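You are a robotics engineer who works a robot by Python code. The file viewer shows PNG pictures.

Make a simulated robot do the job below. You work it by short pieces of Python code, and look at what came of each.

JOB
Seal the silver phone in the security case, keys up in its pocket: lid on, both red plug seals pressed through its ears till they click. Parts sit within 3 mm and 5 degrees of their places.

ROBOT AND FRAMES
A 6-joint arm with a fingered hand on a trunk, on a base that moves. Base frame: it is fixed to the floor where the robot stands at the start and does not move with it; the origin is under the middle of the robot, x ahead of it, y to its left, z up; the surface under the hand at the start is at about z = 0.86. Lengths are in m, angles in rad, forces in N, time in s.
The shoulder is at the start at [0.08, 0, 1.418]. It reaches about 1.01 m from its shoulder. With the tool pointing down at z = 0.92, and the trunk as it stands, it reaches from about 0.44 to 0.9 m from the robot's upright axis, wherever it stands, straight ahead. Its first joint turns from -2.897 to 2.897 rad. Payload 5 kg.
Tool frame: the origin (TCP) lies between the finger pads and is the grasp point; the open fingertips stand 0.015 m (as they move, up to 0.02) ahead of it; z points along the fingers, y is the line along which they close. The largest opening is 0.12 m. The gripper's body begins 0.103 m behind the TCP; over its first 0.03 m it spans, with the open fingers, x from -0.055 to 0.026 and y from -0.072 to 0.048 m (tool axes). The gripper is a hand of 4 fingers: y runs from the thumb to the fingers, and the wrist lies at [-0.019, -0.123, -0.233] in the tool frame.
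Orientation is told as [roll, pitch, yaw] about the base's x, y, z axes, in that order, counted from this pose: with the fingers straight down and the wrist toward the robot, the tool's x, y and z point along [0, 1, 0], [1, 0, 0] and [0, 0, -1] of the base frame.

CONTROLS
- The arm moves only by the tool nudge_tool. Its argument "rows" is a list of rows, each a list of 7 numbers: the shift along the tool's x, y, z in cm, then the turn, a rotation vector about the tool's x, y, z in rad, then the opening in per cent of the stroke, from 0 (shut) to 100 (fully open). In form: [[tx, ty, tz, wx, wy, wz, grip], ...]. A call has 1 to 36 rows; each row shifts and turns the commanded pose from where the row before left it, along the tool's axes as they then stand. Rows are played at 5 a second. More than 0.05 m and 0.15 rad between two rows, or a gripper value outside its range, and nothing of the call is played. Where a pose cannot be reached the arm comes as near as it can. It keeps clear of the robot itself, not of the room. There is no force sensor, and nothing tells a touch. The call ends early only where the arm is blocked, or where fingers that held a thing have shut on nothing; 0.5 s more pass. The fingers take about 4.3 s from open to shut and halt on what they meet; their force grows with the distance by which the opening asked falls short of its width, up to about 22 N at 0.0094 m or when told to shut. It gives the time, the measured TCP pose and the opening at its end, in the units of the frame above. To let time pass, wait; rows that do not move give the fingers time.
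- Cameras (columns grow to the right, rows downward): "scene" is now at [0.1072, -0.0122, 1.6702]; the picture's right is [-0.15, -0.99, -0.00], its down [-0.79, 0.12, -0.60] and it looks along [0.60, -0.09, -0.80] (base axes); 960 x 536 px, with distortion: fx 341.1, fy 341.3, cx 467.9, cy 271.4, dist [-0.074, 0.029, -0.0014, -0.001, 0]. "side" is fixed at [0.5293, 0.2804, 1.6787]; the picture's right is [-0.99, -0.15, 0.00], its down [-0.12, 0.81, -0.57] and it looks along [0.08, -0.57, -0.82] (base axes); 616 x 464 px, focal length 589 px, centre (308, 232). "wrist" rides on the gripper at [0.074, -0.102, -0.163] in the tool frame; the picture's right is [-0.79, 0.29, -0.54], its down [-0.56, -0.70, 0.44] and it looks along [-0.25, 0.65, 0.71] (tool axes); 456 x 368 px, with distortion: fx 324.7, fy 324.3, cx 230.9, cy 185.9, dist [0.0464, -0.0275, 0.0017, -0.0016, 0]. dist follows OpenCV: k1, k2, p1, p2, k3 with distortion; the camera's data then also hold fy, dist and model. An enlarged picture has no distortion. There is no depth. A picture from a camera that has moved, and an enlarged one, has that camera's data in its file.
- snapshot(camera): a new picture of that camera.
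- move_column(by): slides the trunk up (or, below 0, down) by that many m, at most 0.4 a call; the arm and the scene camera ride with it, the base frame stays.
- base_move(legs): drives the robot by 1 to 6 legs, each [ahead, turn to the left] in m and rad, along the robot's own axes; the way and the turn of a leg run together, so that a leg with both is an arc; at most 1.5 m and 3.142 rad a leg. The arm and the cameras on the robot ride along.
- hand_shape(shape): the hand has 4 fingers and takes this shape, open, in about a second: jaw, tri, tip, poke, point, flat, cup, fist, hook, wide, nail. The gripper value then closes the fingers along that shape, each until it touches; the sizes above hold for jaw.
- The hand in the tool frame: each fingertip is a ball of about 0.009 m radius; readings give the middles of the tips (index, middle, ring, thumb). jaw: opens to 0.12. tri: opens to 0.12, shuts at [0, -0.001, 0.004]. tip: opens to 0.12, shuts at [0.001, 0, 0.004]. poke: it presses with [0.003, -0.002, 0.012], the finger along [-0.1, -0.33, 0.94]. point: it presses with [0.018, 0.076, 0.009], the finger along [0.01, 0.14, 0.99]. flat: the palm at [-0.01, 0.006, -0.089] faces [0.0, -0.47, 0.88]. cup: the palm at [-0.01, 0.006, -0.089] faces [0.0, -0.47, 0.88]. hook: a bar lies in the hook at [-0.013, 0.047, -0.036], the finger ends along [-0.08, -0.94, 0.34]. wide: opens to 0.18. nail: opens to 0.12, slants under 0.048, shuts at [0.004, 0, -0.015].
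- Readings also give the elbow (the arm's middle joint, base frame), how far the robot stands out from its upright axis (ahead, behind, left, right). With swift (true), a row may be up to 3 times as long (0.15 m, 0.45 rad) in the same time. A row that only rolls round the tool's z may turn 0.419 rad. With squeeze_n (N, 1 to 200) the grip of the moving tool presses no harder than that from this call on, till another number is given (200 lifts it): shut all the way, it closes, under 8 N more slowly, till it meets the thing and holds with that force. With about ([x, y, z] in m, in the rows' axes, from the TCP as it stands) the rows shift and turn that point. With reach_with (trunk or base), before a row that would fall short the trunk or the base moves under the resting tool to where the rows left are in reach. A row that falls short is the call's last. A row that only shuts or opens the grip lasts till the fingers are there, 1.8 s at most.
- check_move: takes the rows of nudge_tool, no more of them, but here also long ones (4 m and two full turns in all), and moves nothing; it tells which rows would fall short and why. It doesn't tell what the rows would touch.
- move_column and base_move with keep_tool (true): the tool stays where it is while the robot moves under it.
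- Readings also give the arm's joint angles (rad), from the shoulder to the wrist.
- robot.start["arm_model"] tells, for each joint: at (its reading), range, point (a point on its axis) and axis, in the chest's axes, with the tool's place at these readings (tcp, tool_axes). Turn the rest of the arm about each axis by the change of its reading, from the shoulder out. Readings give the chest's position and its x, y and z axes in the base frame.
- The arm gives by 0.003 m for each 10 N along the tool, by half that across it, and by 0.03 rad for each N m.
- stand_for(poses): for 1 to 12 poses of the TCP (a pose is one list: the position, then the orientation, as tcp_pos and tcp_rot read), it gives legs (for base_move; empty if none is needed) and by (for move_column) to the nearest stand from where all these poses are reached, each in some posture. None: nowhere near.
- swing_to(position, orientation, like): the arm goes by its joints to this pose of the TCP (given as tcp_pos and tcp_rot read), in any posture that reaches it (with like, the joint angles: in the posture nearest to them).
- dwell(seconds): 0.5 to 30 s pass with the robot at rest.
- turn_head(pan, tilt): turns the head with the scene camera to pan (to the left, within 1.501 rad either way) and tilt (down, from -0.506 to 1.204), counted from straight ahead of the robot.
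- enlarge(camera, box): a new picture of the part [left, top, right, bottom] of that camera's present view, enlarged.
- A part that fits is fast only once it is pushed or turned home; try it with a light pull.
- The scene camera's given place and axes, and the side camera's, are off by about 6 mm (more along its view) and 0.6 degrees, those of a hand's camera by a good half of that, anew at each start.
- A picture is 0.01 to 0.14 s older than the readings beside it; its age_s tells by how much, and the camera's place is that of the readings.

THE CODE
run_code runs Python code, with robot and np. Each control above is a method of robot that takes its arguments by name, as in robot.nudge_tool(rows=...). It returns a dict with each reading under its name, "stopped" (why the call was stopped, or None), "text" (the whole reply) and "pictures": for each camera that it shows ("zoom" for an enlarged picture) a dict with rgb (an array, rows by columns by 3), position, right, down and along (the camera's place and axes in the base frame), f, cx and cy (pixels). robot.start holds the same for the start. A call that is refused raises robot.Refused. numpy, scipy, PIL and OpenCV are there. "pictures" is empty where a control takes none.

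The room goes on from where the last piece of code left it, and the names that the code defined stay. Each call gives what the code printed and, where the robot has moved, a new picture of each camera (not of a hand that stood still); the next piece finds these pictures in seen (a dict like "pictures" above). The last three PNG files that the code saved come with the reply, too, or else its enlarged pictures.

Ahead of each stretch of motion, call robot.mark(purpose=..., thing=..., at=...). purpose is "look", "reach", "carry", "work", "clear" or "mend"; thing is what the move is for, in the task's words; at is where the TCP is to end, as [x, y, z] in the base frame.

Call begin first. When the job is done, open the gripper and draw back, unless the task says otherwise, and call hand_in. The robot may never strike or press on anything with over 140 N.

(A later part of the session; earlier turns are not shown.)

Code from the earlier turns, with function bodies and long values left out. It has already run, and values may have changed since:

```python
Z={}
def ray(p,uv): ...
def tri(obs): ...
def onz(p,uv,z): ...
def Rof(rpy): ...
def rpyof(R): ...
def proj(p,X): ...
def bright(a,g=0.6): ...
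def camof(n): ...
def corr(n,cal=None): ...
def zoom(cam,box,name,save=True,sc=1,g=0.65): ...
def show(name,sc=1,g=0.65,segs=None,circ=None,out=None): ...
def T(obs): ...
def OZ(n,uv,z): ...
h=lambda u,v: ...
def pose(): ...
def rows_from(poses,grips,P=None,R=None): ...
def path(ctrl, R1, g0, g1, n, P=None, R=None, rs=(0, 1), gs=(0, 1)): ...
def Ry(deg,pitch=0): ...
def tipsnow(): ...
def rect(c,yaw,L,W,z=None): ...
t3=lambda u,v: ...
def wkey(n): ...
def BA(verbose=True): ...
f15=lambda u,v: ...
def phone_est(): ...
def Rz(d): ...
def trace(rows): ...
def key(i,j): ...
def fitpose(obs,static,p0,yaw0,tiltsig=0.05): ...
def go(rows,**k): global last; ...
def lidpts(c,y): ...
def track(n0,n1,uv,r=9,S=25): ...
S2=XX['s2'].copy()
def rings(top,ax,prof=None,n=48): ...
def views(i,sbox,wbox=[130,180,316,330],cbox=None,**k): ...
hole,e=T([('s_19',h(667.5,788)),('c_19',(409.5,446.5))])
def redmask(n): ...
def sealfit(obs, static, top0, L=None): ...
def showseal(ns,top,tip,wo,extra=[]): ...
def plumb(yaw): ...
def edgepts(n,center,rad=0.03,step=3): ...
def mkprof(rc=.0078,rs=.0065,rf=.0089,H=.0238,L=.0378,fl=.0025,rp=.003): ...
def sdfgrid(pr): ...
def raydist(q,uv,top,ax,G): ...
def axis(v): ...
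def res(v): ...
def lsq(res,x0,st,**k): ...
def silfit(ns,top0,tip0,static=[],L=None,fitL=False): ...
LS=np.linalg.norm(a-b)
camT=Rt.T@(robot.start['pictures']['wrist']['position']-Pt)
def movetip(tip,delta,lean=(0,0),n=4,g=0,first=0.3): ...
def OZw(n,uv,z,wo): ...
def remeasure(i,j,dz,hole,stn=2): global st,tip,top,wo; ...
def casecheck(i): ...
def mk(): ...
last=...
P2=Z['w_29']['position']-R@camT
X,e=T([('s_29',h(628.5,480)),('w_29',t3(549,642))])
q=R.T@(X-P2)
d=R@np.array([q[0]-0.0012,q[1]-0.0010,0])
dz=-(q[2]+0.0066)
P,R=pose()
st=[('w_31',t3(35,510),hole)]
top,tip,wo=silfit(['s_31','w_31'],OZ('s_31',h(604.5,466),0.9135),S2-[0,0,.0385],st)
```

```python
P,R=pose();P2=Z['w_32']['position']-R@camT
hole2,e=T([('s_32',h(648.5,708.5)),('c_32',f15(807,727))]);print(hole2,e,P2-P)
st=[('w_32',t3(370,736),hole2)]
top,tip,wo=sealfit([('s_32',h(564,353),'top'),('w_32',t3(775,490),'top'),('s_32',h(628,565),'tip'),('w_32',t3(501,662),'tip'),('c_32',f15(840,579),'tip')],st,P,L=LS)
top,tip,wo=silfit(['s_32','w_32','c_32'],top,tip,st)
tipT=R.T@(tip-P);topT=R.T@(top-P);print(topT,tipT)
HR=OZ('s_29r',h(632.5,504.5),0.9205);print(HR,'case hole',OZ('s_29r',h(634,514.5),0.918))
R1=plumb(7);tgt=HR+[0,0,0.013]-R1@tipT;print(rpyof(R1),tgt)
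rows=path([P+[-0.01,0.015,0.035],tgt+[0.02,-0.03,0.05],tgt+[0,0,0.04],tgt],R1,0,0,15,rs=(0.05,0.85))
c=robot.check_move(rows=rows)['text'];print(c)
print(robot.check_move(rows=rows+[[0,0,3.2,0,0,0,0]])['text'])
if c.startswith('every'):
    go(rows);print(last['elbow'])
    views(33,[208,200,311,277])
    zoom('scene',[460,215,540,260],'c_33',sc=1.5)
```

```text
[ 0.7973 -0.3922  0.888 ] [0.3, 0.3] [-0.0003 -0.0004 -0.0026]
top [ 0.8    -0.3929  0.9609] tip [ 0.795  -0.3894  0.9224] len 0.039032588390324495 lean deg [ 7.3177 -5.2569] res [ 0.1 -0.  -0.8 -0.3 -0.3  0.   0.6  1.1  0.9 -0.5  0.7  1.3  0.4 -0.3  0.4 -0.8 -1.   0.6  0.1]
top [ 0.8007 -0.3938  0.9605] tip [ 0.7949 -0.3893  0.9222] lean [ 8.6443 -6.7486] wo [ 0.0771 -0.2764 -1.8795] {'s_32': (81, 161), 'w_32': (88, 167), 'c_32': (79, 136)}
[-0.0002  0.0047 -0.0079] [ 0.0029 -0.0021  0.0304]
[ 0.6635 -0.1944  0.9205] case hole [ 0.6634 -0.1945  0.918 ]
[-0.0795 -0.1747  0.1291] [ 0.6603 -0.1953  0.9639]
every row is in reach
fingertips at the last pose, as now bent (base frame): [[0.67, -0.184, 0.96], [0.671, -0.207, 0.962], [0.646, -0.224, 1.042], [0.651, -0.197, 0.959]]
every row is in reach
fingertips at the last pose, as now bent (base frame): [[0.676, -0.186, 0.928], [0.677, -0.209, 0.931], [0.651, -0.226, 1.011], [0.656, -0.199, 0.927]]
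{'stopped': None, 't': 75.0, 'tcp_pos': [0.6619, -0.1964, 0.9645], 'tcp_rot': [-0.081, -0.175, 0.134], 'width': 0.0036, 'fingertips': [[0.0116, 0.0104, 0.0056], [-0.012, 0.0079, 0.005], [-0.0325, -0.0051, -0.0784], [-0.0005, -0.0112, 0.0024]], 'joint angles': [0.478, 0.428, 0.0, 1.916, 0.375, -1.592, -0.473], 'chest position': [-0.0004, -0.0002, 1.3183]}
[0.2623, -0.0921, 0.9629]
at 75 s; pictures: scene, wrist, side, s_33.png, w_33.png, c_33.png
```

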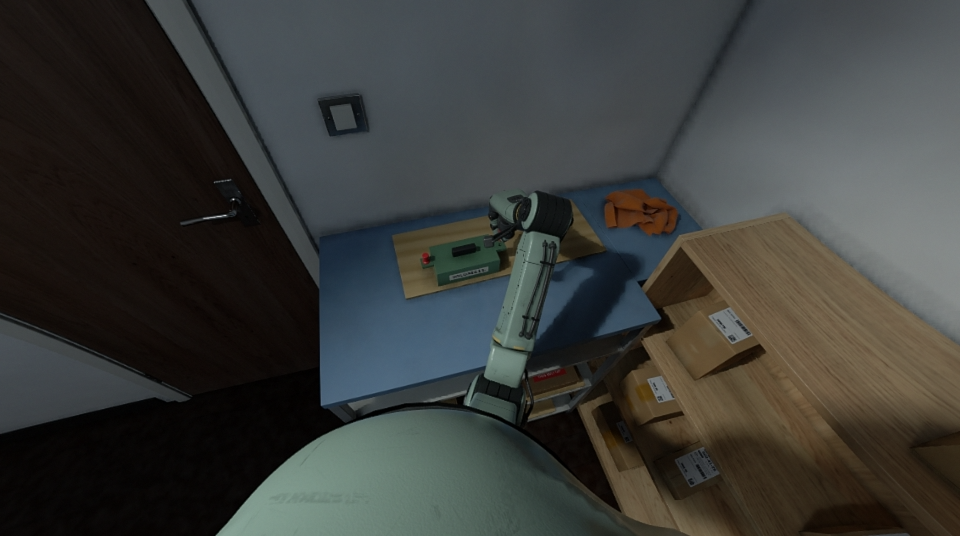

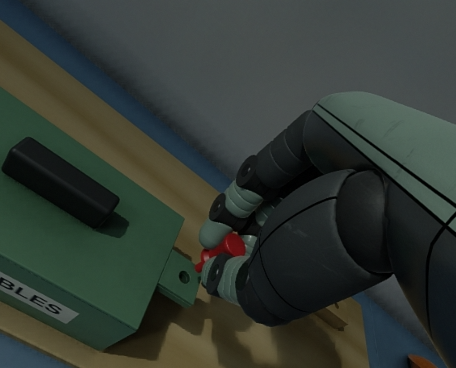

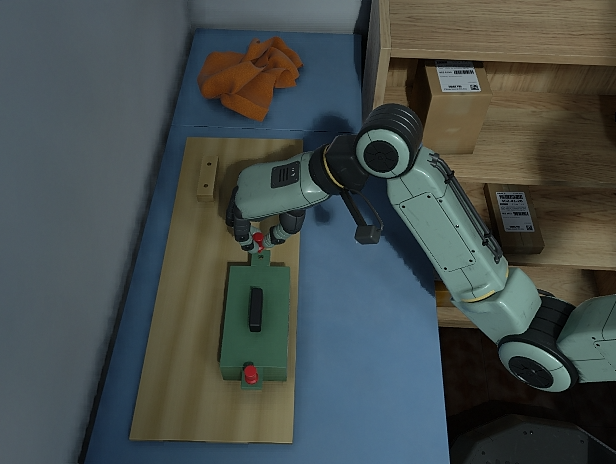

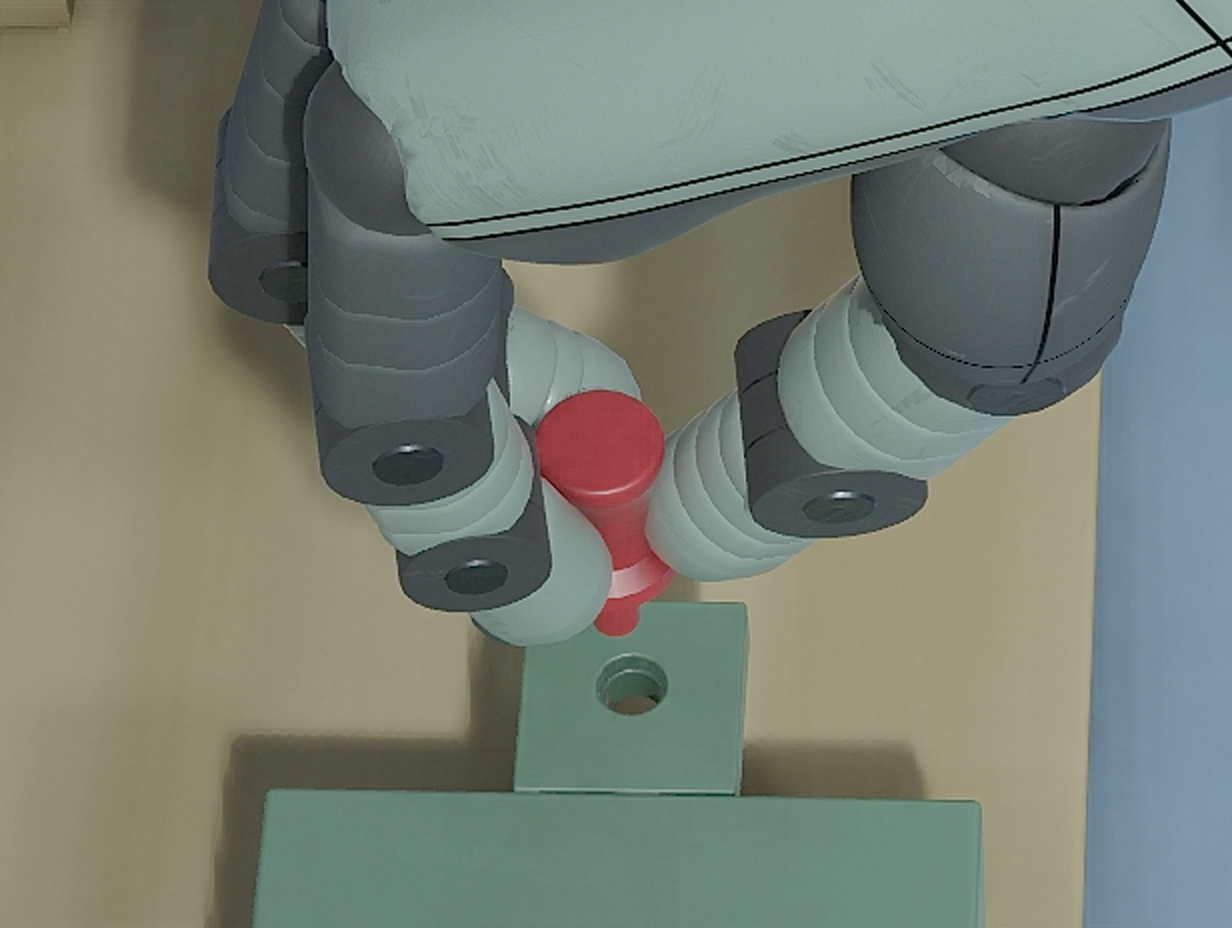

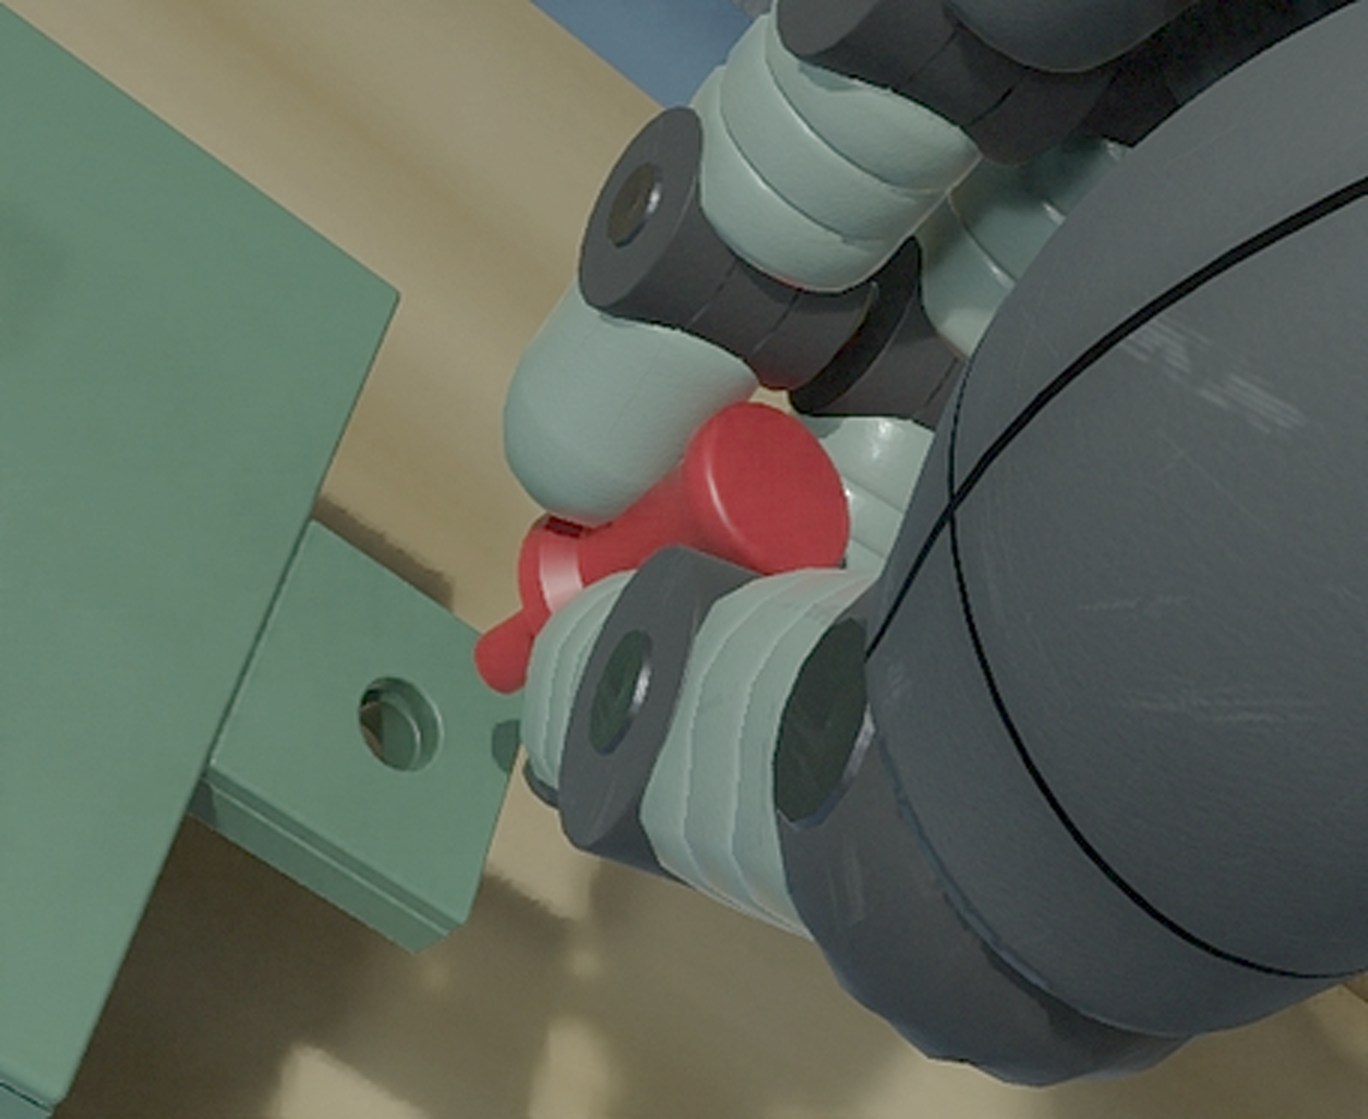

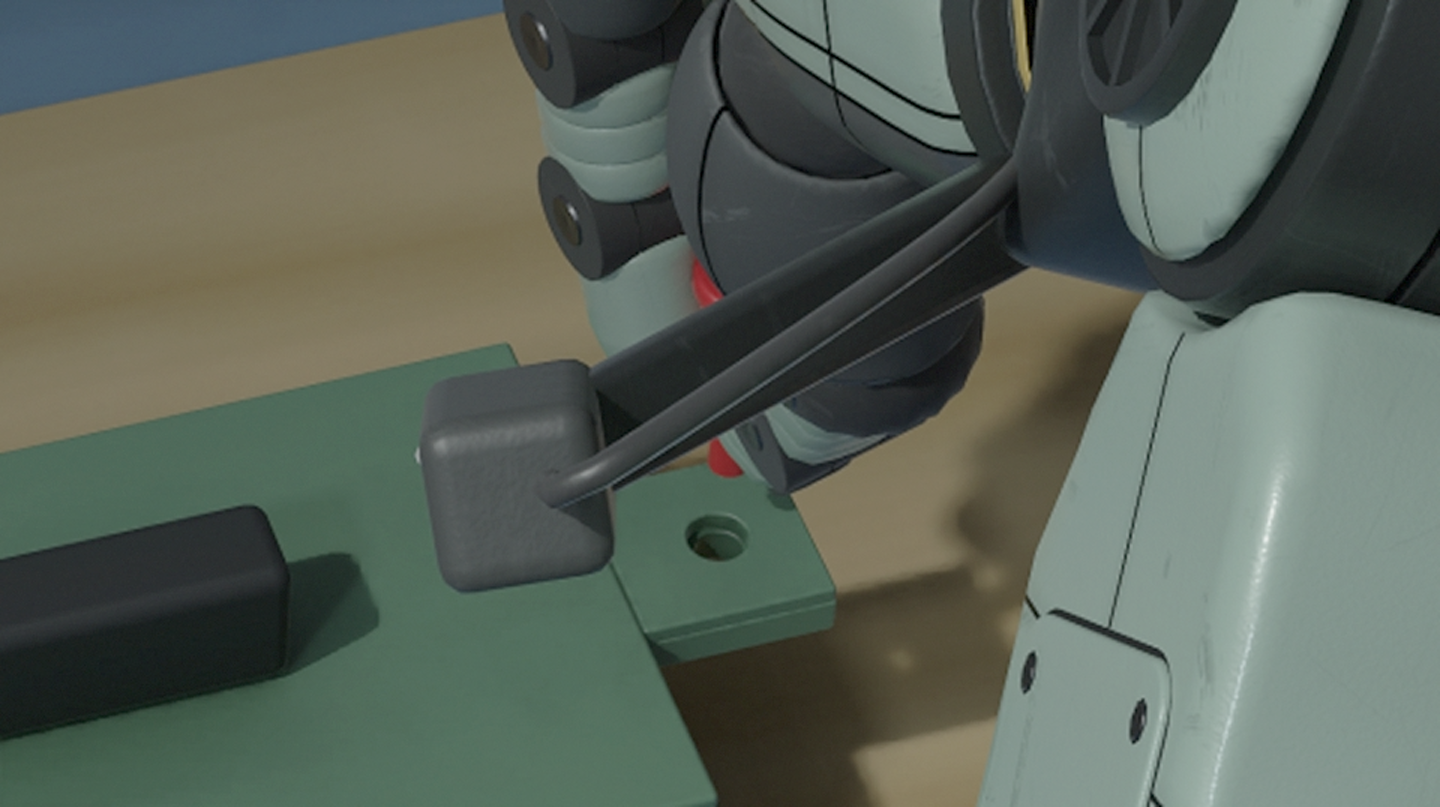

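```python
P,R=pose()
HR,e=T([('s_33',h(632.5,684)),('c_33',f15(717,536.5))]);print(HR,e)
st=[('w_33',t3(401,723.5),HR)]
top,tip,wo=sealfit([('s_33',h(600,443),'top'),('w_33',t3(776,490),'top'),('s_33',h(617,617),'tip'),('w_33',t3(501,661),'tip'),('c_33',f15(729,461),'tip')],st,P,L=LS);tipa=tip.copy()
top,tip,wo=silfit(['s_33','w_33'],top,tip,st)
off=(tip+tipa)/2-HR;print(tipa-HR,tip-HR)
st=[('w_33',u,OZw('w_33',u,HR[2],wo)) for u in [t3(400,294),t3(212,763),t3(466,922)]]
lean=np.degrees((top-tip)[:2]/LS)
if np.linalg.norm(off[:2])<0.004 and np.linalg.norm(tip-tipa)<0.0015:
    movetip(tip,np.r_[-off[:2],0.0035-off[2]],lean=lean*0.8,n=5)
    views(34,[208,200,311,277]);remeasure(33,34,0.0035-off[2],HR,3)
    zoom('scene',[460,215,540,260],'c_34',sc=1.5)
```

```text
[ 0.6634 -0.1943  0.9204] [0.1, 0.1]
top [ 0.6645 -0.1948  0.9733] tip [ 0.6649 -0.1952  0.9344] len 0.03893193691607908 lean deg [-0.6505  0.4753] res [ 0.2  0.9 -0.6 -0.4 -0.  -0.1  0.4  0.1  0.4 -0.5 -0.6  0.2 -0.   0.7 -0.   0.1 -0.2  0.1 -0.4]
top [ 0.6648 -0.195   0.9734] tip [ 0.6651 -0.1953  0.9344] lean [-0.3773  0.4761] wo [0.0114 0.8831 0.0611] {'s_33': (76, 159), 'w_33': (87, 193)}
[ 0.0015 -0.0008  0.014 ] [ 0.0016 -0.001   0.014 ]
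{'stopped': None, 't': 76.4, 'tcp_pos': [0.6602, -0.1956, 0.9535], 'tcp_rot': [-0.081, -0.175, 0.134], 'width': 0.0039, 'fingertips': [[0.0117, 0.0095, 0.0032], [-0.012, 0.0079, 0.005], [-0.0325, -0.0051, -0.0784], [-0.0005, -0.0112, 0.0024]], 'joint angles': [0.476, 0.408, 0.0, 1.909, 0.375, -1.566, -0.483], 'chest position': [-0.0004, -0.0001, 1.3183]}
[471.25 243.75] 0.99
[293.75 714.25] 0.98
[537.25 871.  ] 0.89
top [ 0.6633 -0.1943  0.9622] tip [ 0.6638 -0.1941  0.9232] lean [-0.724  -0.2227] wo [-0.2723  0.6229 -1.503 ] {'s_34': (77, 154), 'w_34': (85, 195)}
tip-hole [0.0004 0.0002 0.0028] flange gap 0.017825772559294628
at 76 s; pictures: scene, wrist, side, s_34.png, w_34.png, c_34.png
```

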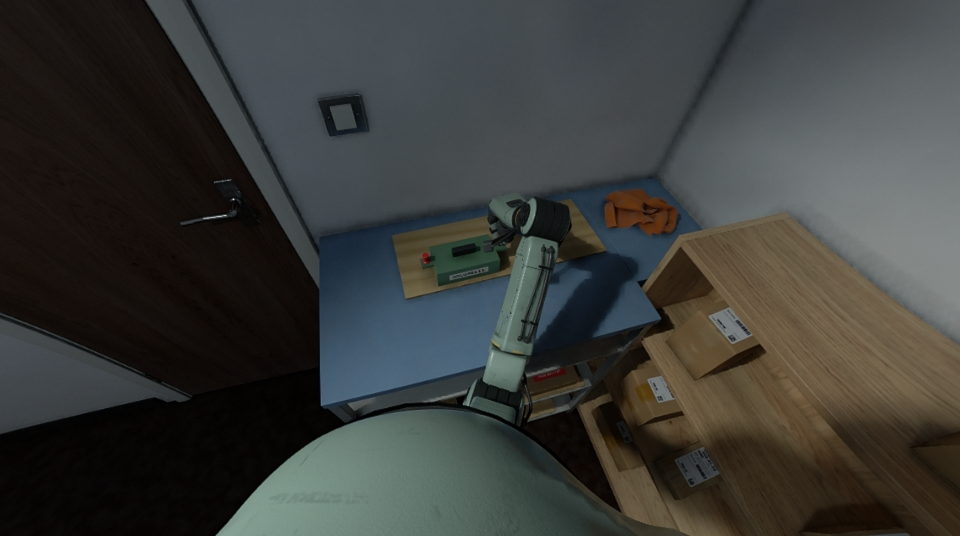

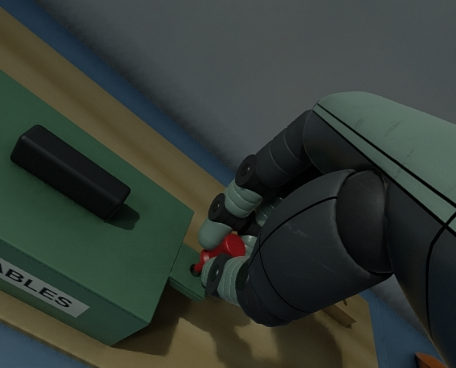

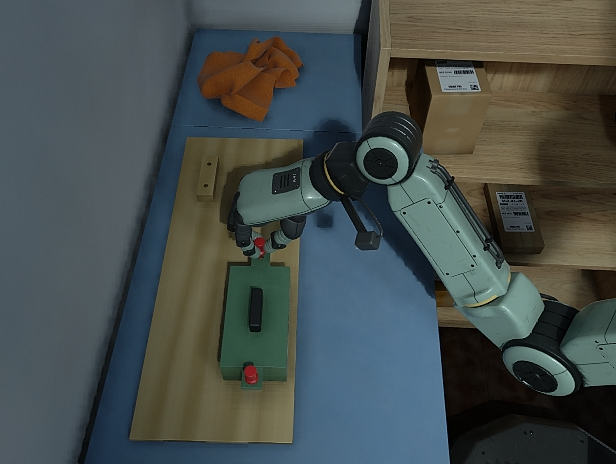

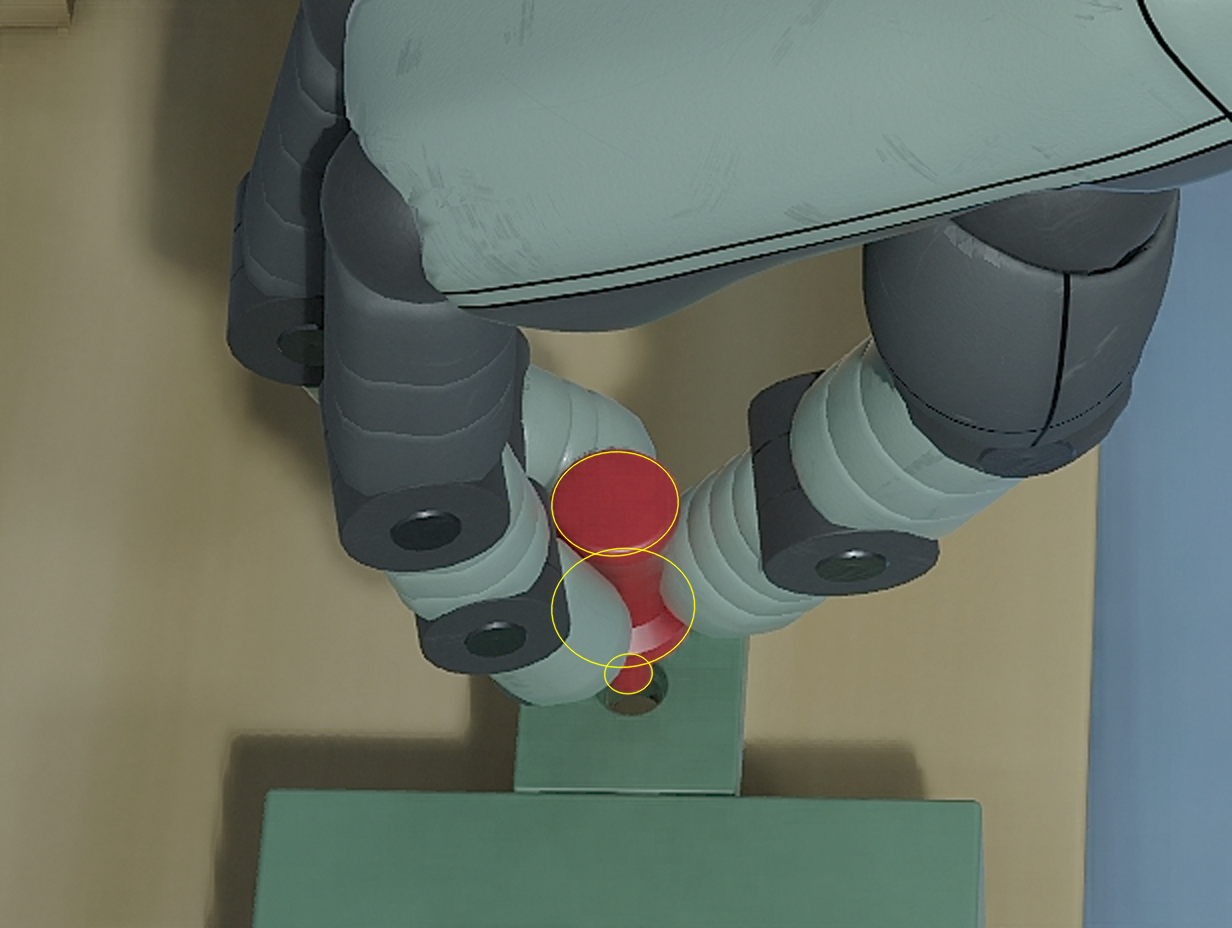

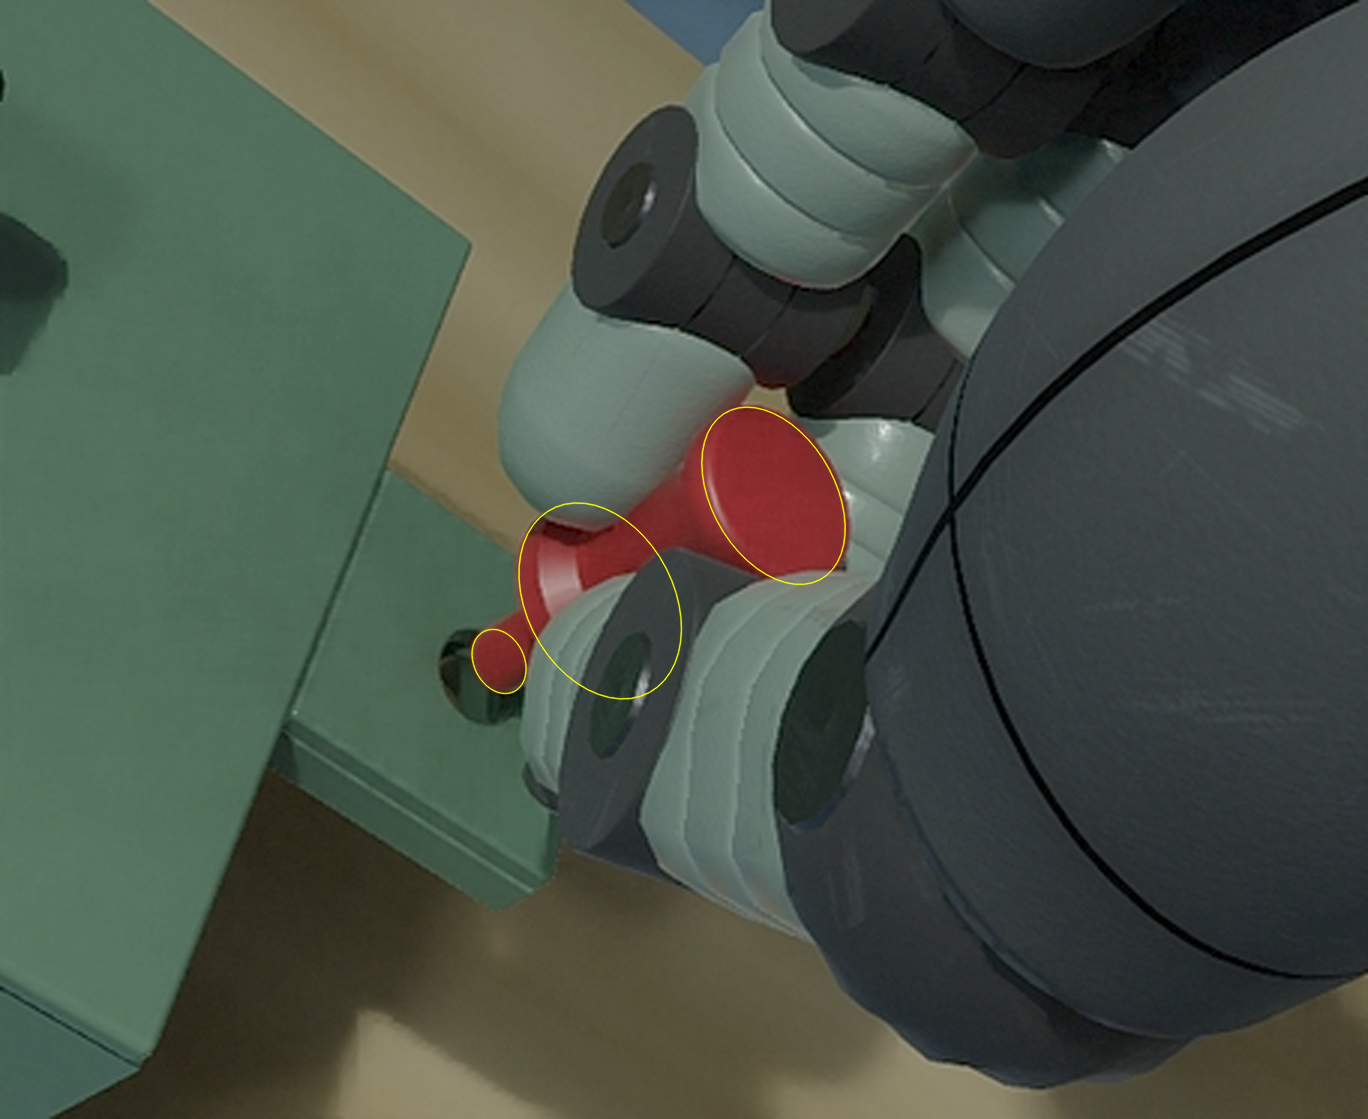

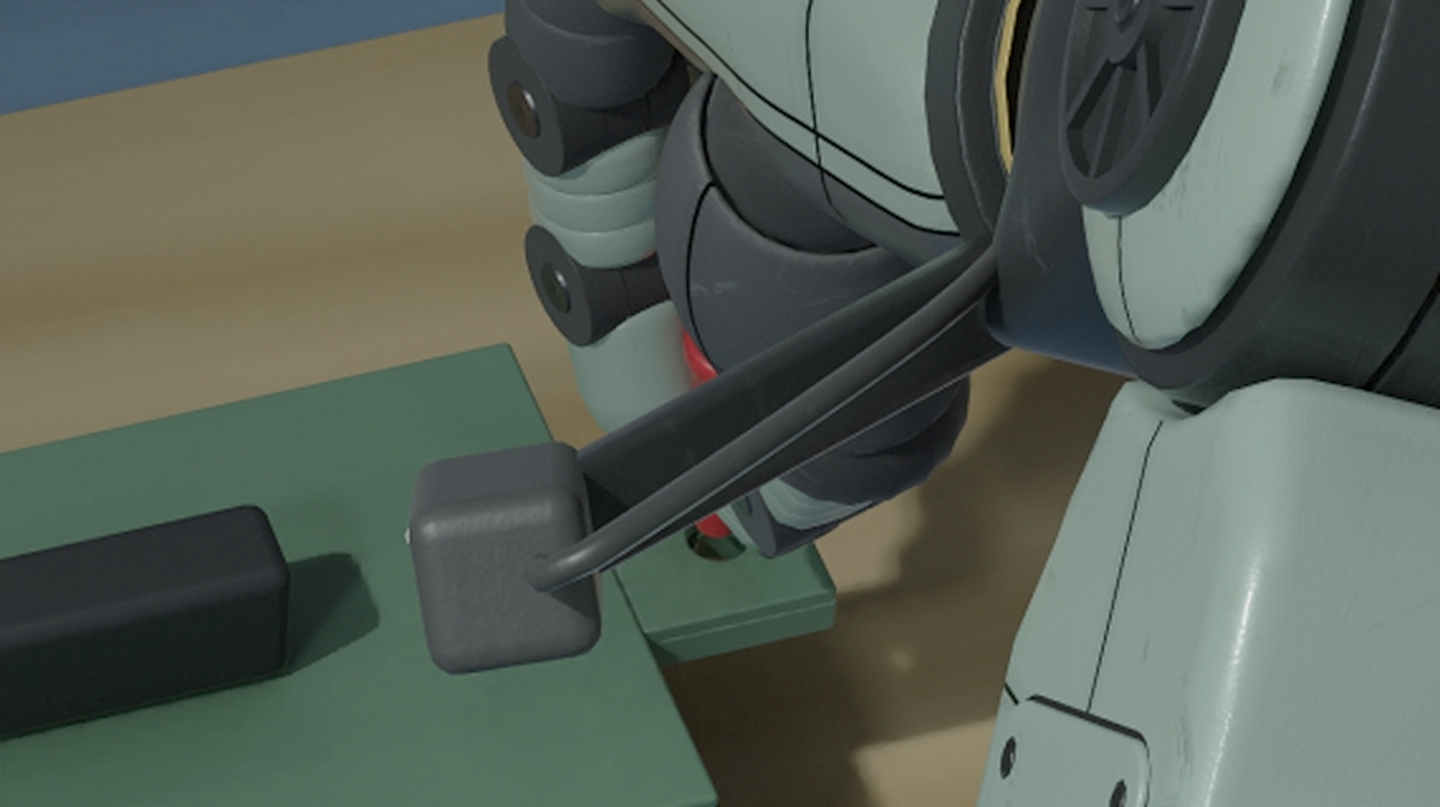

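```python
movetip(tip,np.array([-0.0004,-0.0003,-0.009]),n=5,first=0.05)
views(35,[208,200,311,277]);remeasure(34,35,-0.009,HR,2)
```

```text
{'stopped': None, 't': 77.6, 'tcp_pos': [0.6584, -0.1955, 0.9437], 'tcp_rot': [-0.081, -0.175, 0.134], 'width': 0.0018, 'fingertips': [[0.0119, 0.0094, 0.005], [-0.012, 0.0079, 0.005], [-0.0325, -0.0051, -0.0784], [0.0008, -0.0119, 0.0033]], 'joint angles': [0.48, 0.394, 0.0, 1.902, 0.377, -1.546, -0.492], 'chest position': [-0.0003, -0.0002, 1.3183]}
[521.5  191.25] 0.99
[350.75 661.  ] 0.97
top [ 0.6611 -0.1949  0.9532] tip [ 0.6634 -0.1945  0.9143] lean [-3.3043 -0.648 ] wo [-0.8029  0.6766 -0.0968] {'s_35': (69, 144), 'w_35': (61, 180)}
tip-hole [-0.     -0.0001 -0.0062] flange gap 0.008801945036798764
at 78 s; pictures: scene, wrist, side, s_35.png, w_35.png
```

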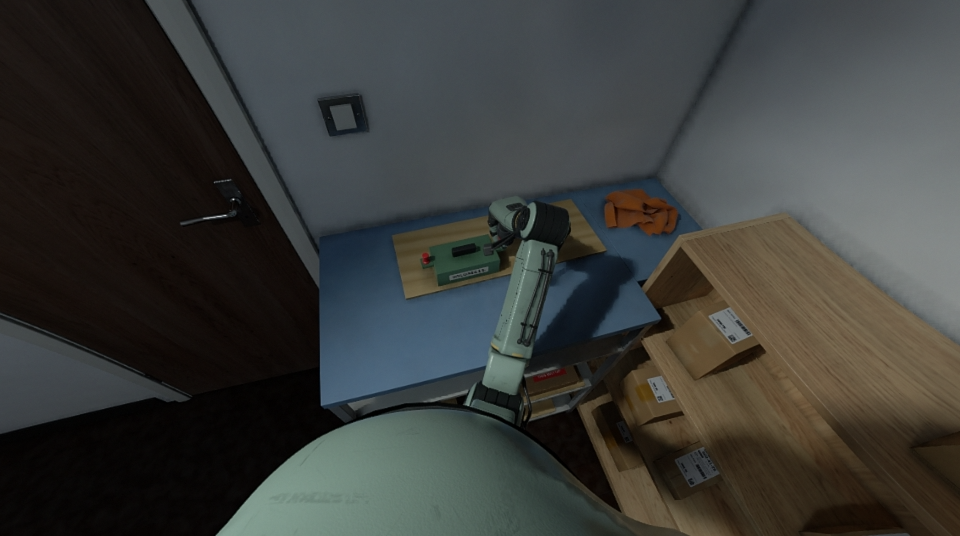

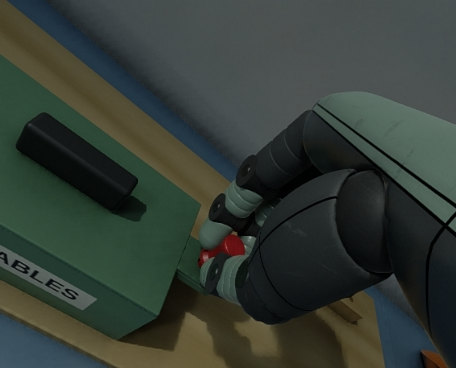

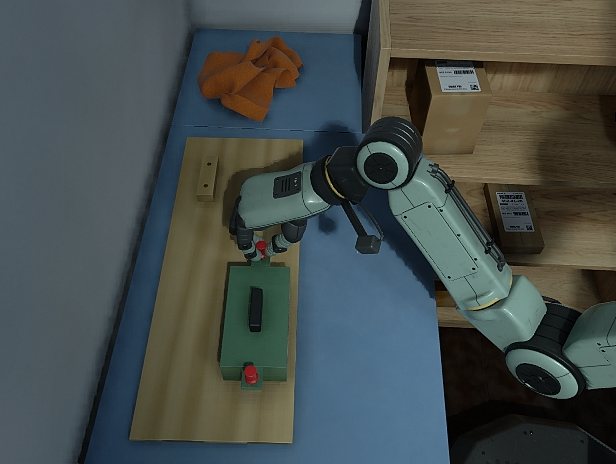

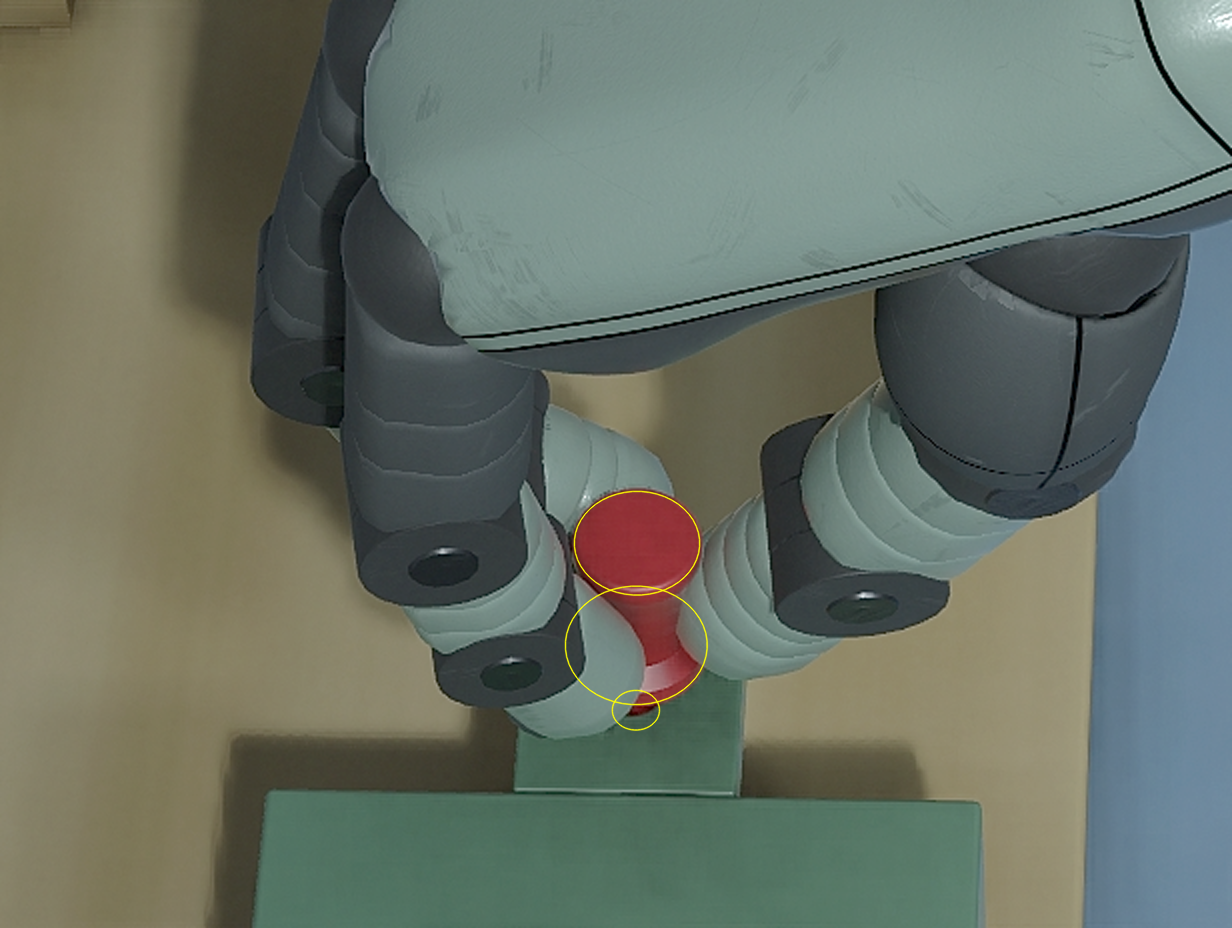

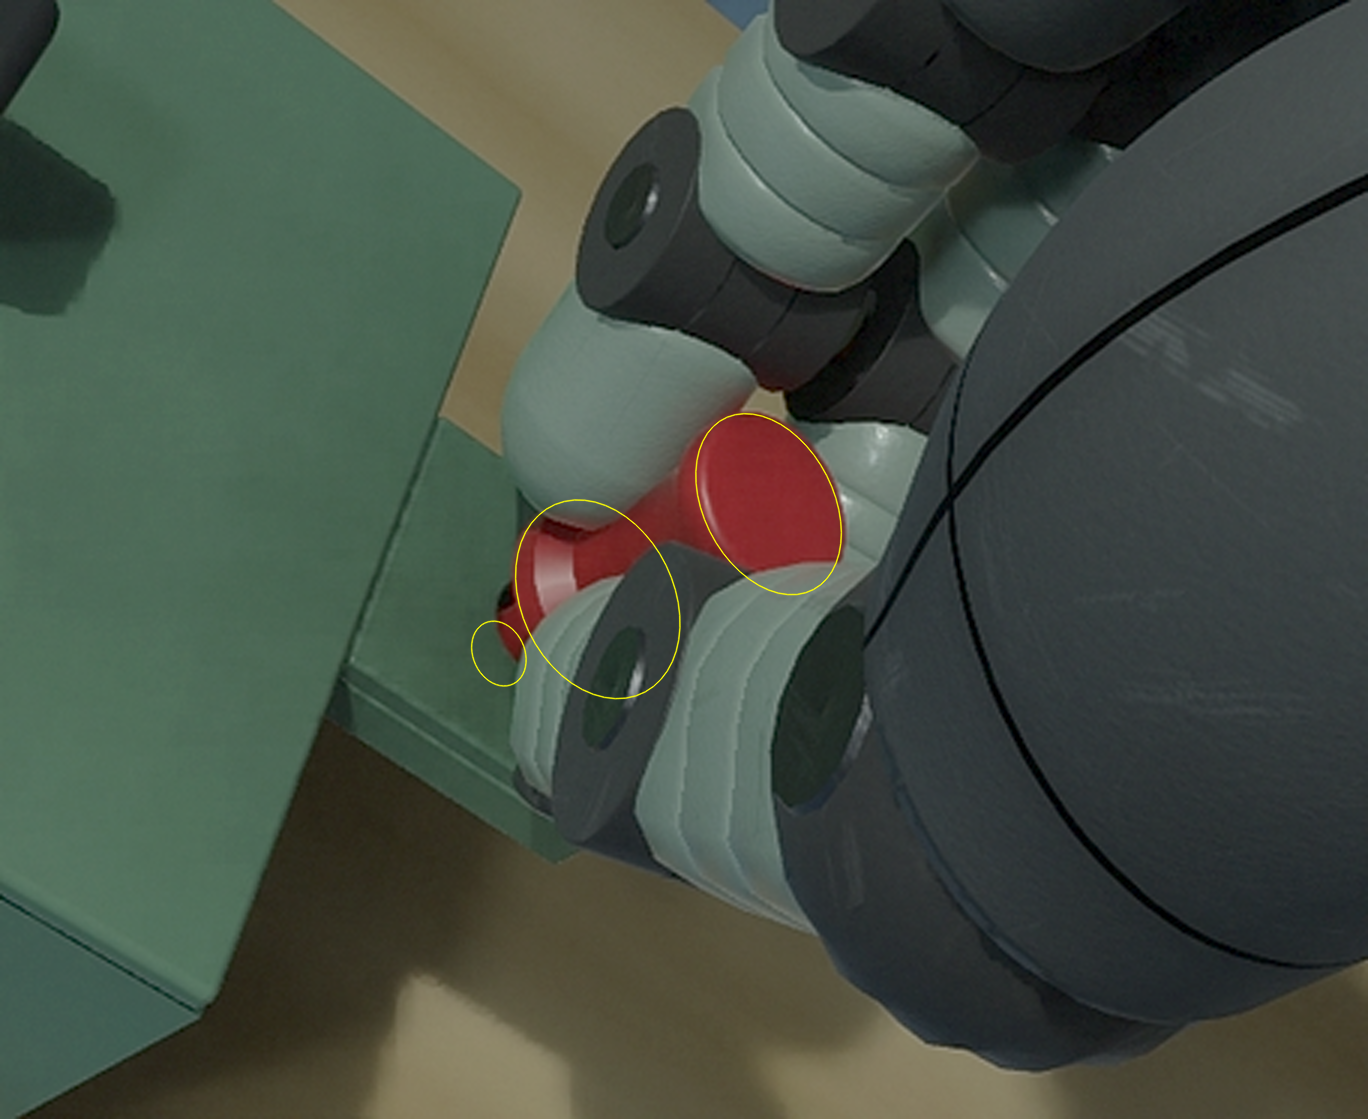

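```python
robot.mark(purpose='work',thing='second red plug seal',at=[0.660,-0.195,0.935])
P,R=pose()
go(path([P+[0.0017,0.0004,-0.002],P+[0.0017,0.0004,-0.0148]],R,0,0,8),squeeze_n=15)
views(36,[208,200,311,277]);remeasure(35,36,-0.0085,HR,2)
zoom('scene',[413,228,519,288],'c_36',sc=1.5)
```

```text
{'stopped': None, 't': 79.2, 'tcp_pos': [0.6591, -0.196, 0.9346], 'tcp_rot': [-0.077, -0.174, 0.129], 'width': 0.0025, 'fingertips': [[0.0114, 0.0103, 0.0046], [-0.012, 0.0079, 0.005], [-0.0325, -0.0051, -0.0784], [0.0, -0.0114, 0.0026]], 'joint angles': [0.478, 0.386, 0.0, 1.883, 0.375, -1.52, -0.497], 'chest position': [-0.0, 0.0004, 1.3183]}
[565.75 155.25] 0.99
[401.   633.25] 0.97
top [ 0.6637 -0.1947  0.9445] tip [ 0.6643 -0.1947  0.9055] lean [-0.8118  0.0921] wo [0.2222 1.3774 1.2503] {'s_36': (59, 143), 'w_36': (58, 172)}
tip-hole [ 0.0009 -0.0004 -0.015 ] flange gap 6.229832870574548e-05
at 79 s; pictures: scene, wrist, side, s_36.png, w_36.png, c_36.png
```

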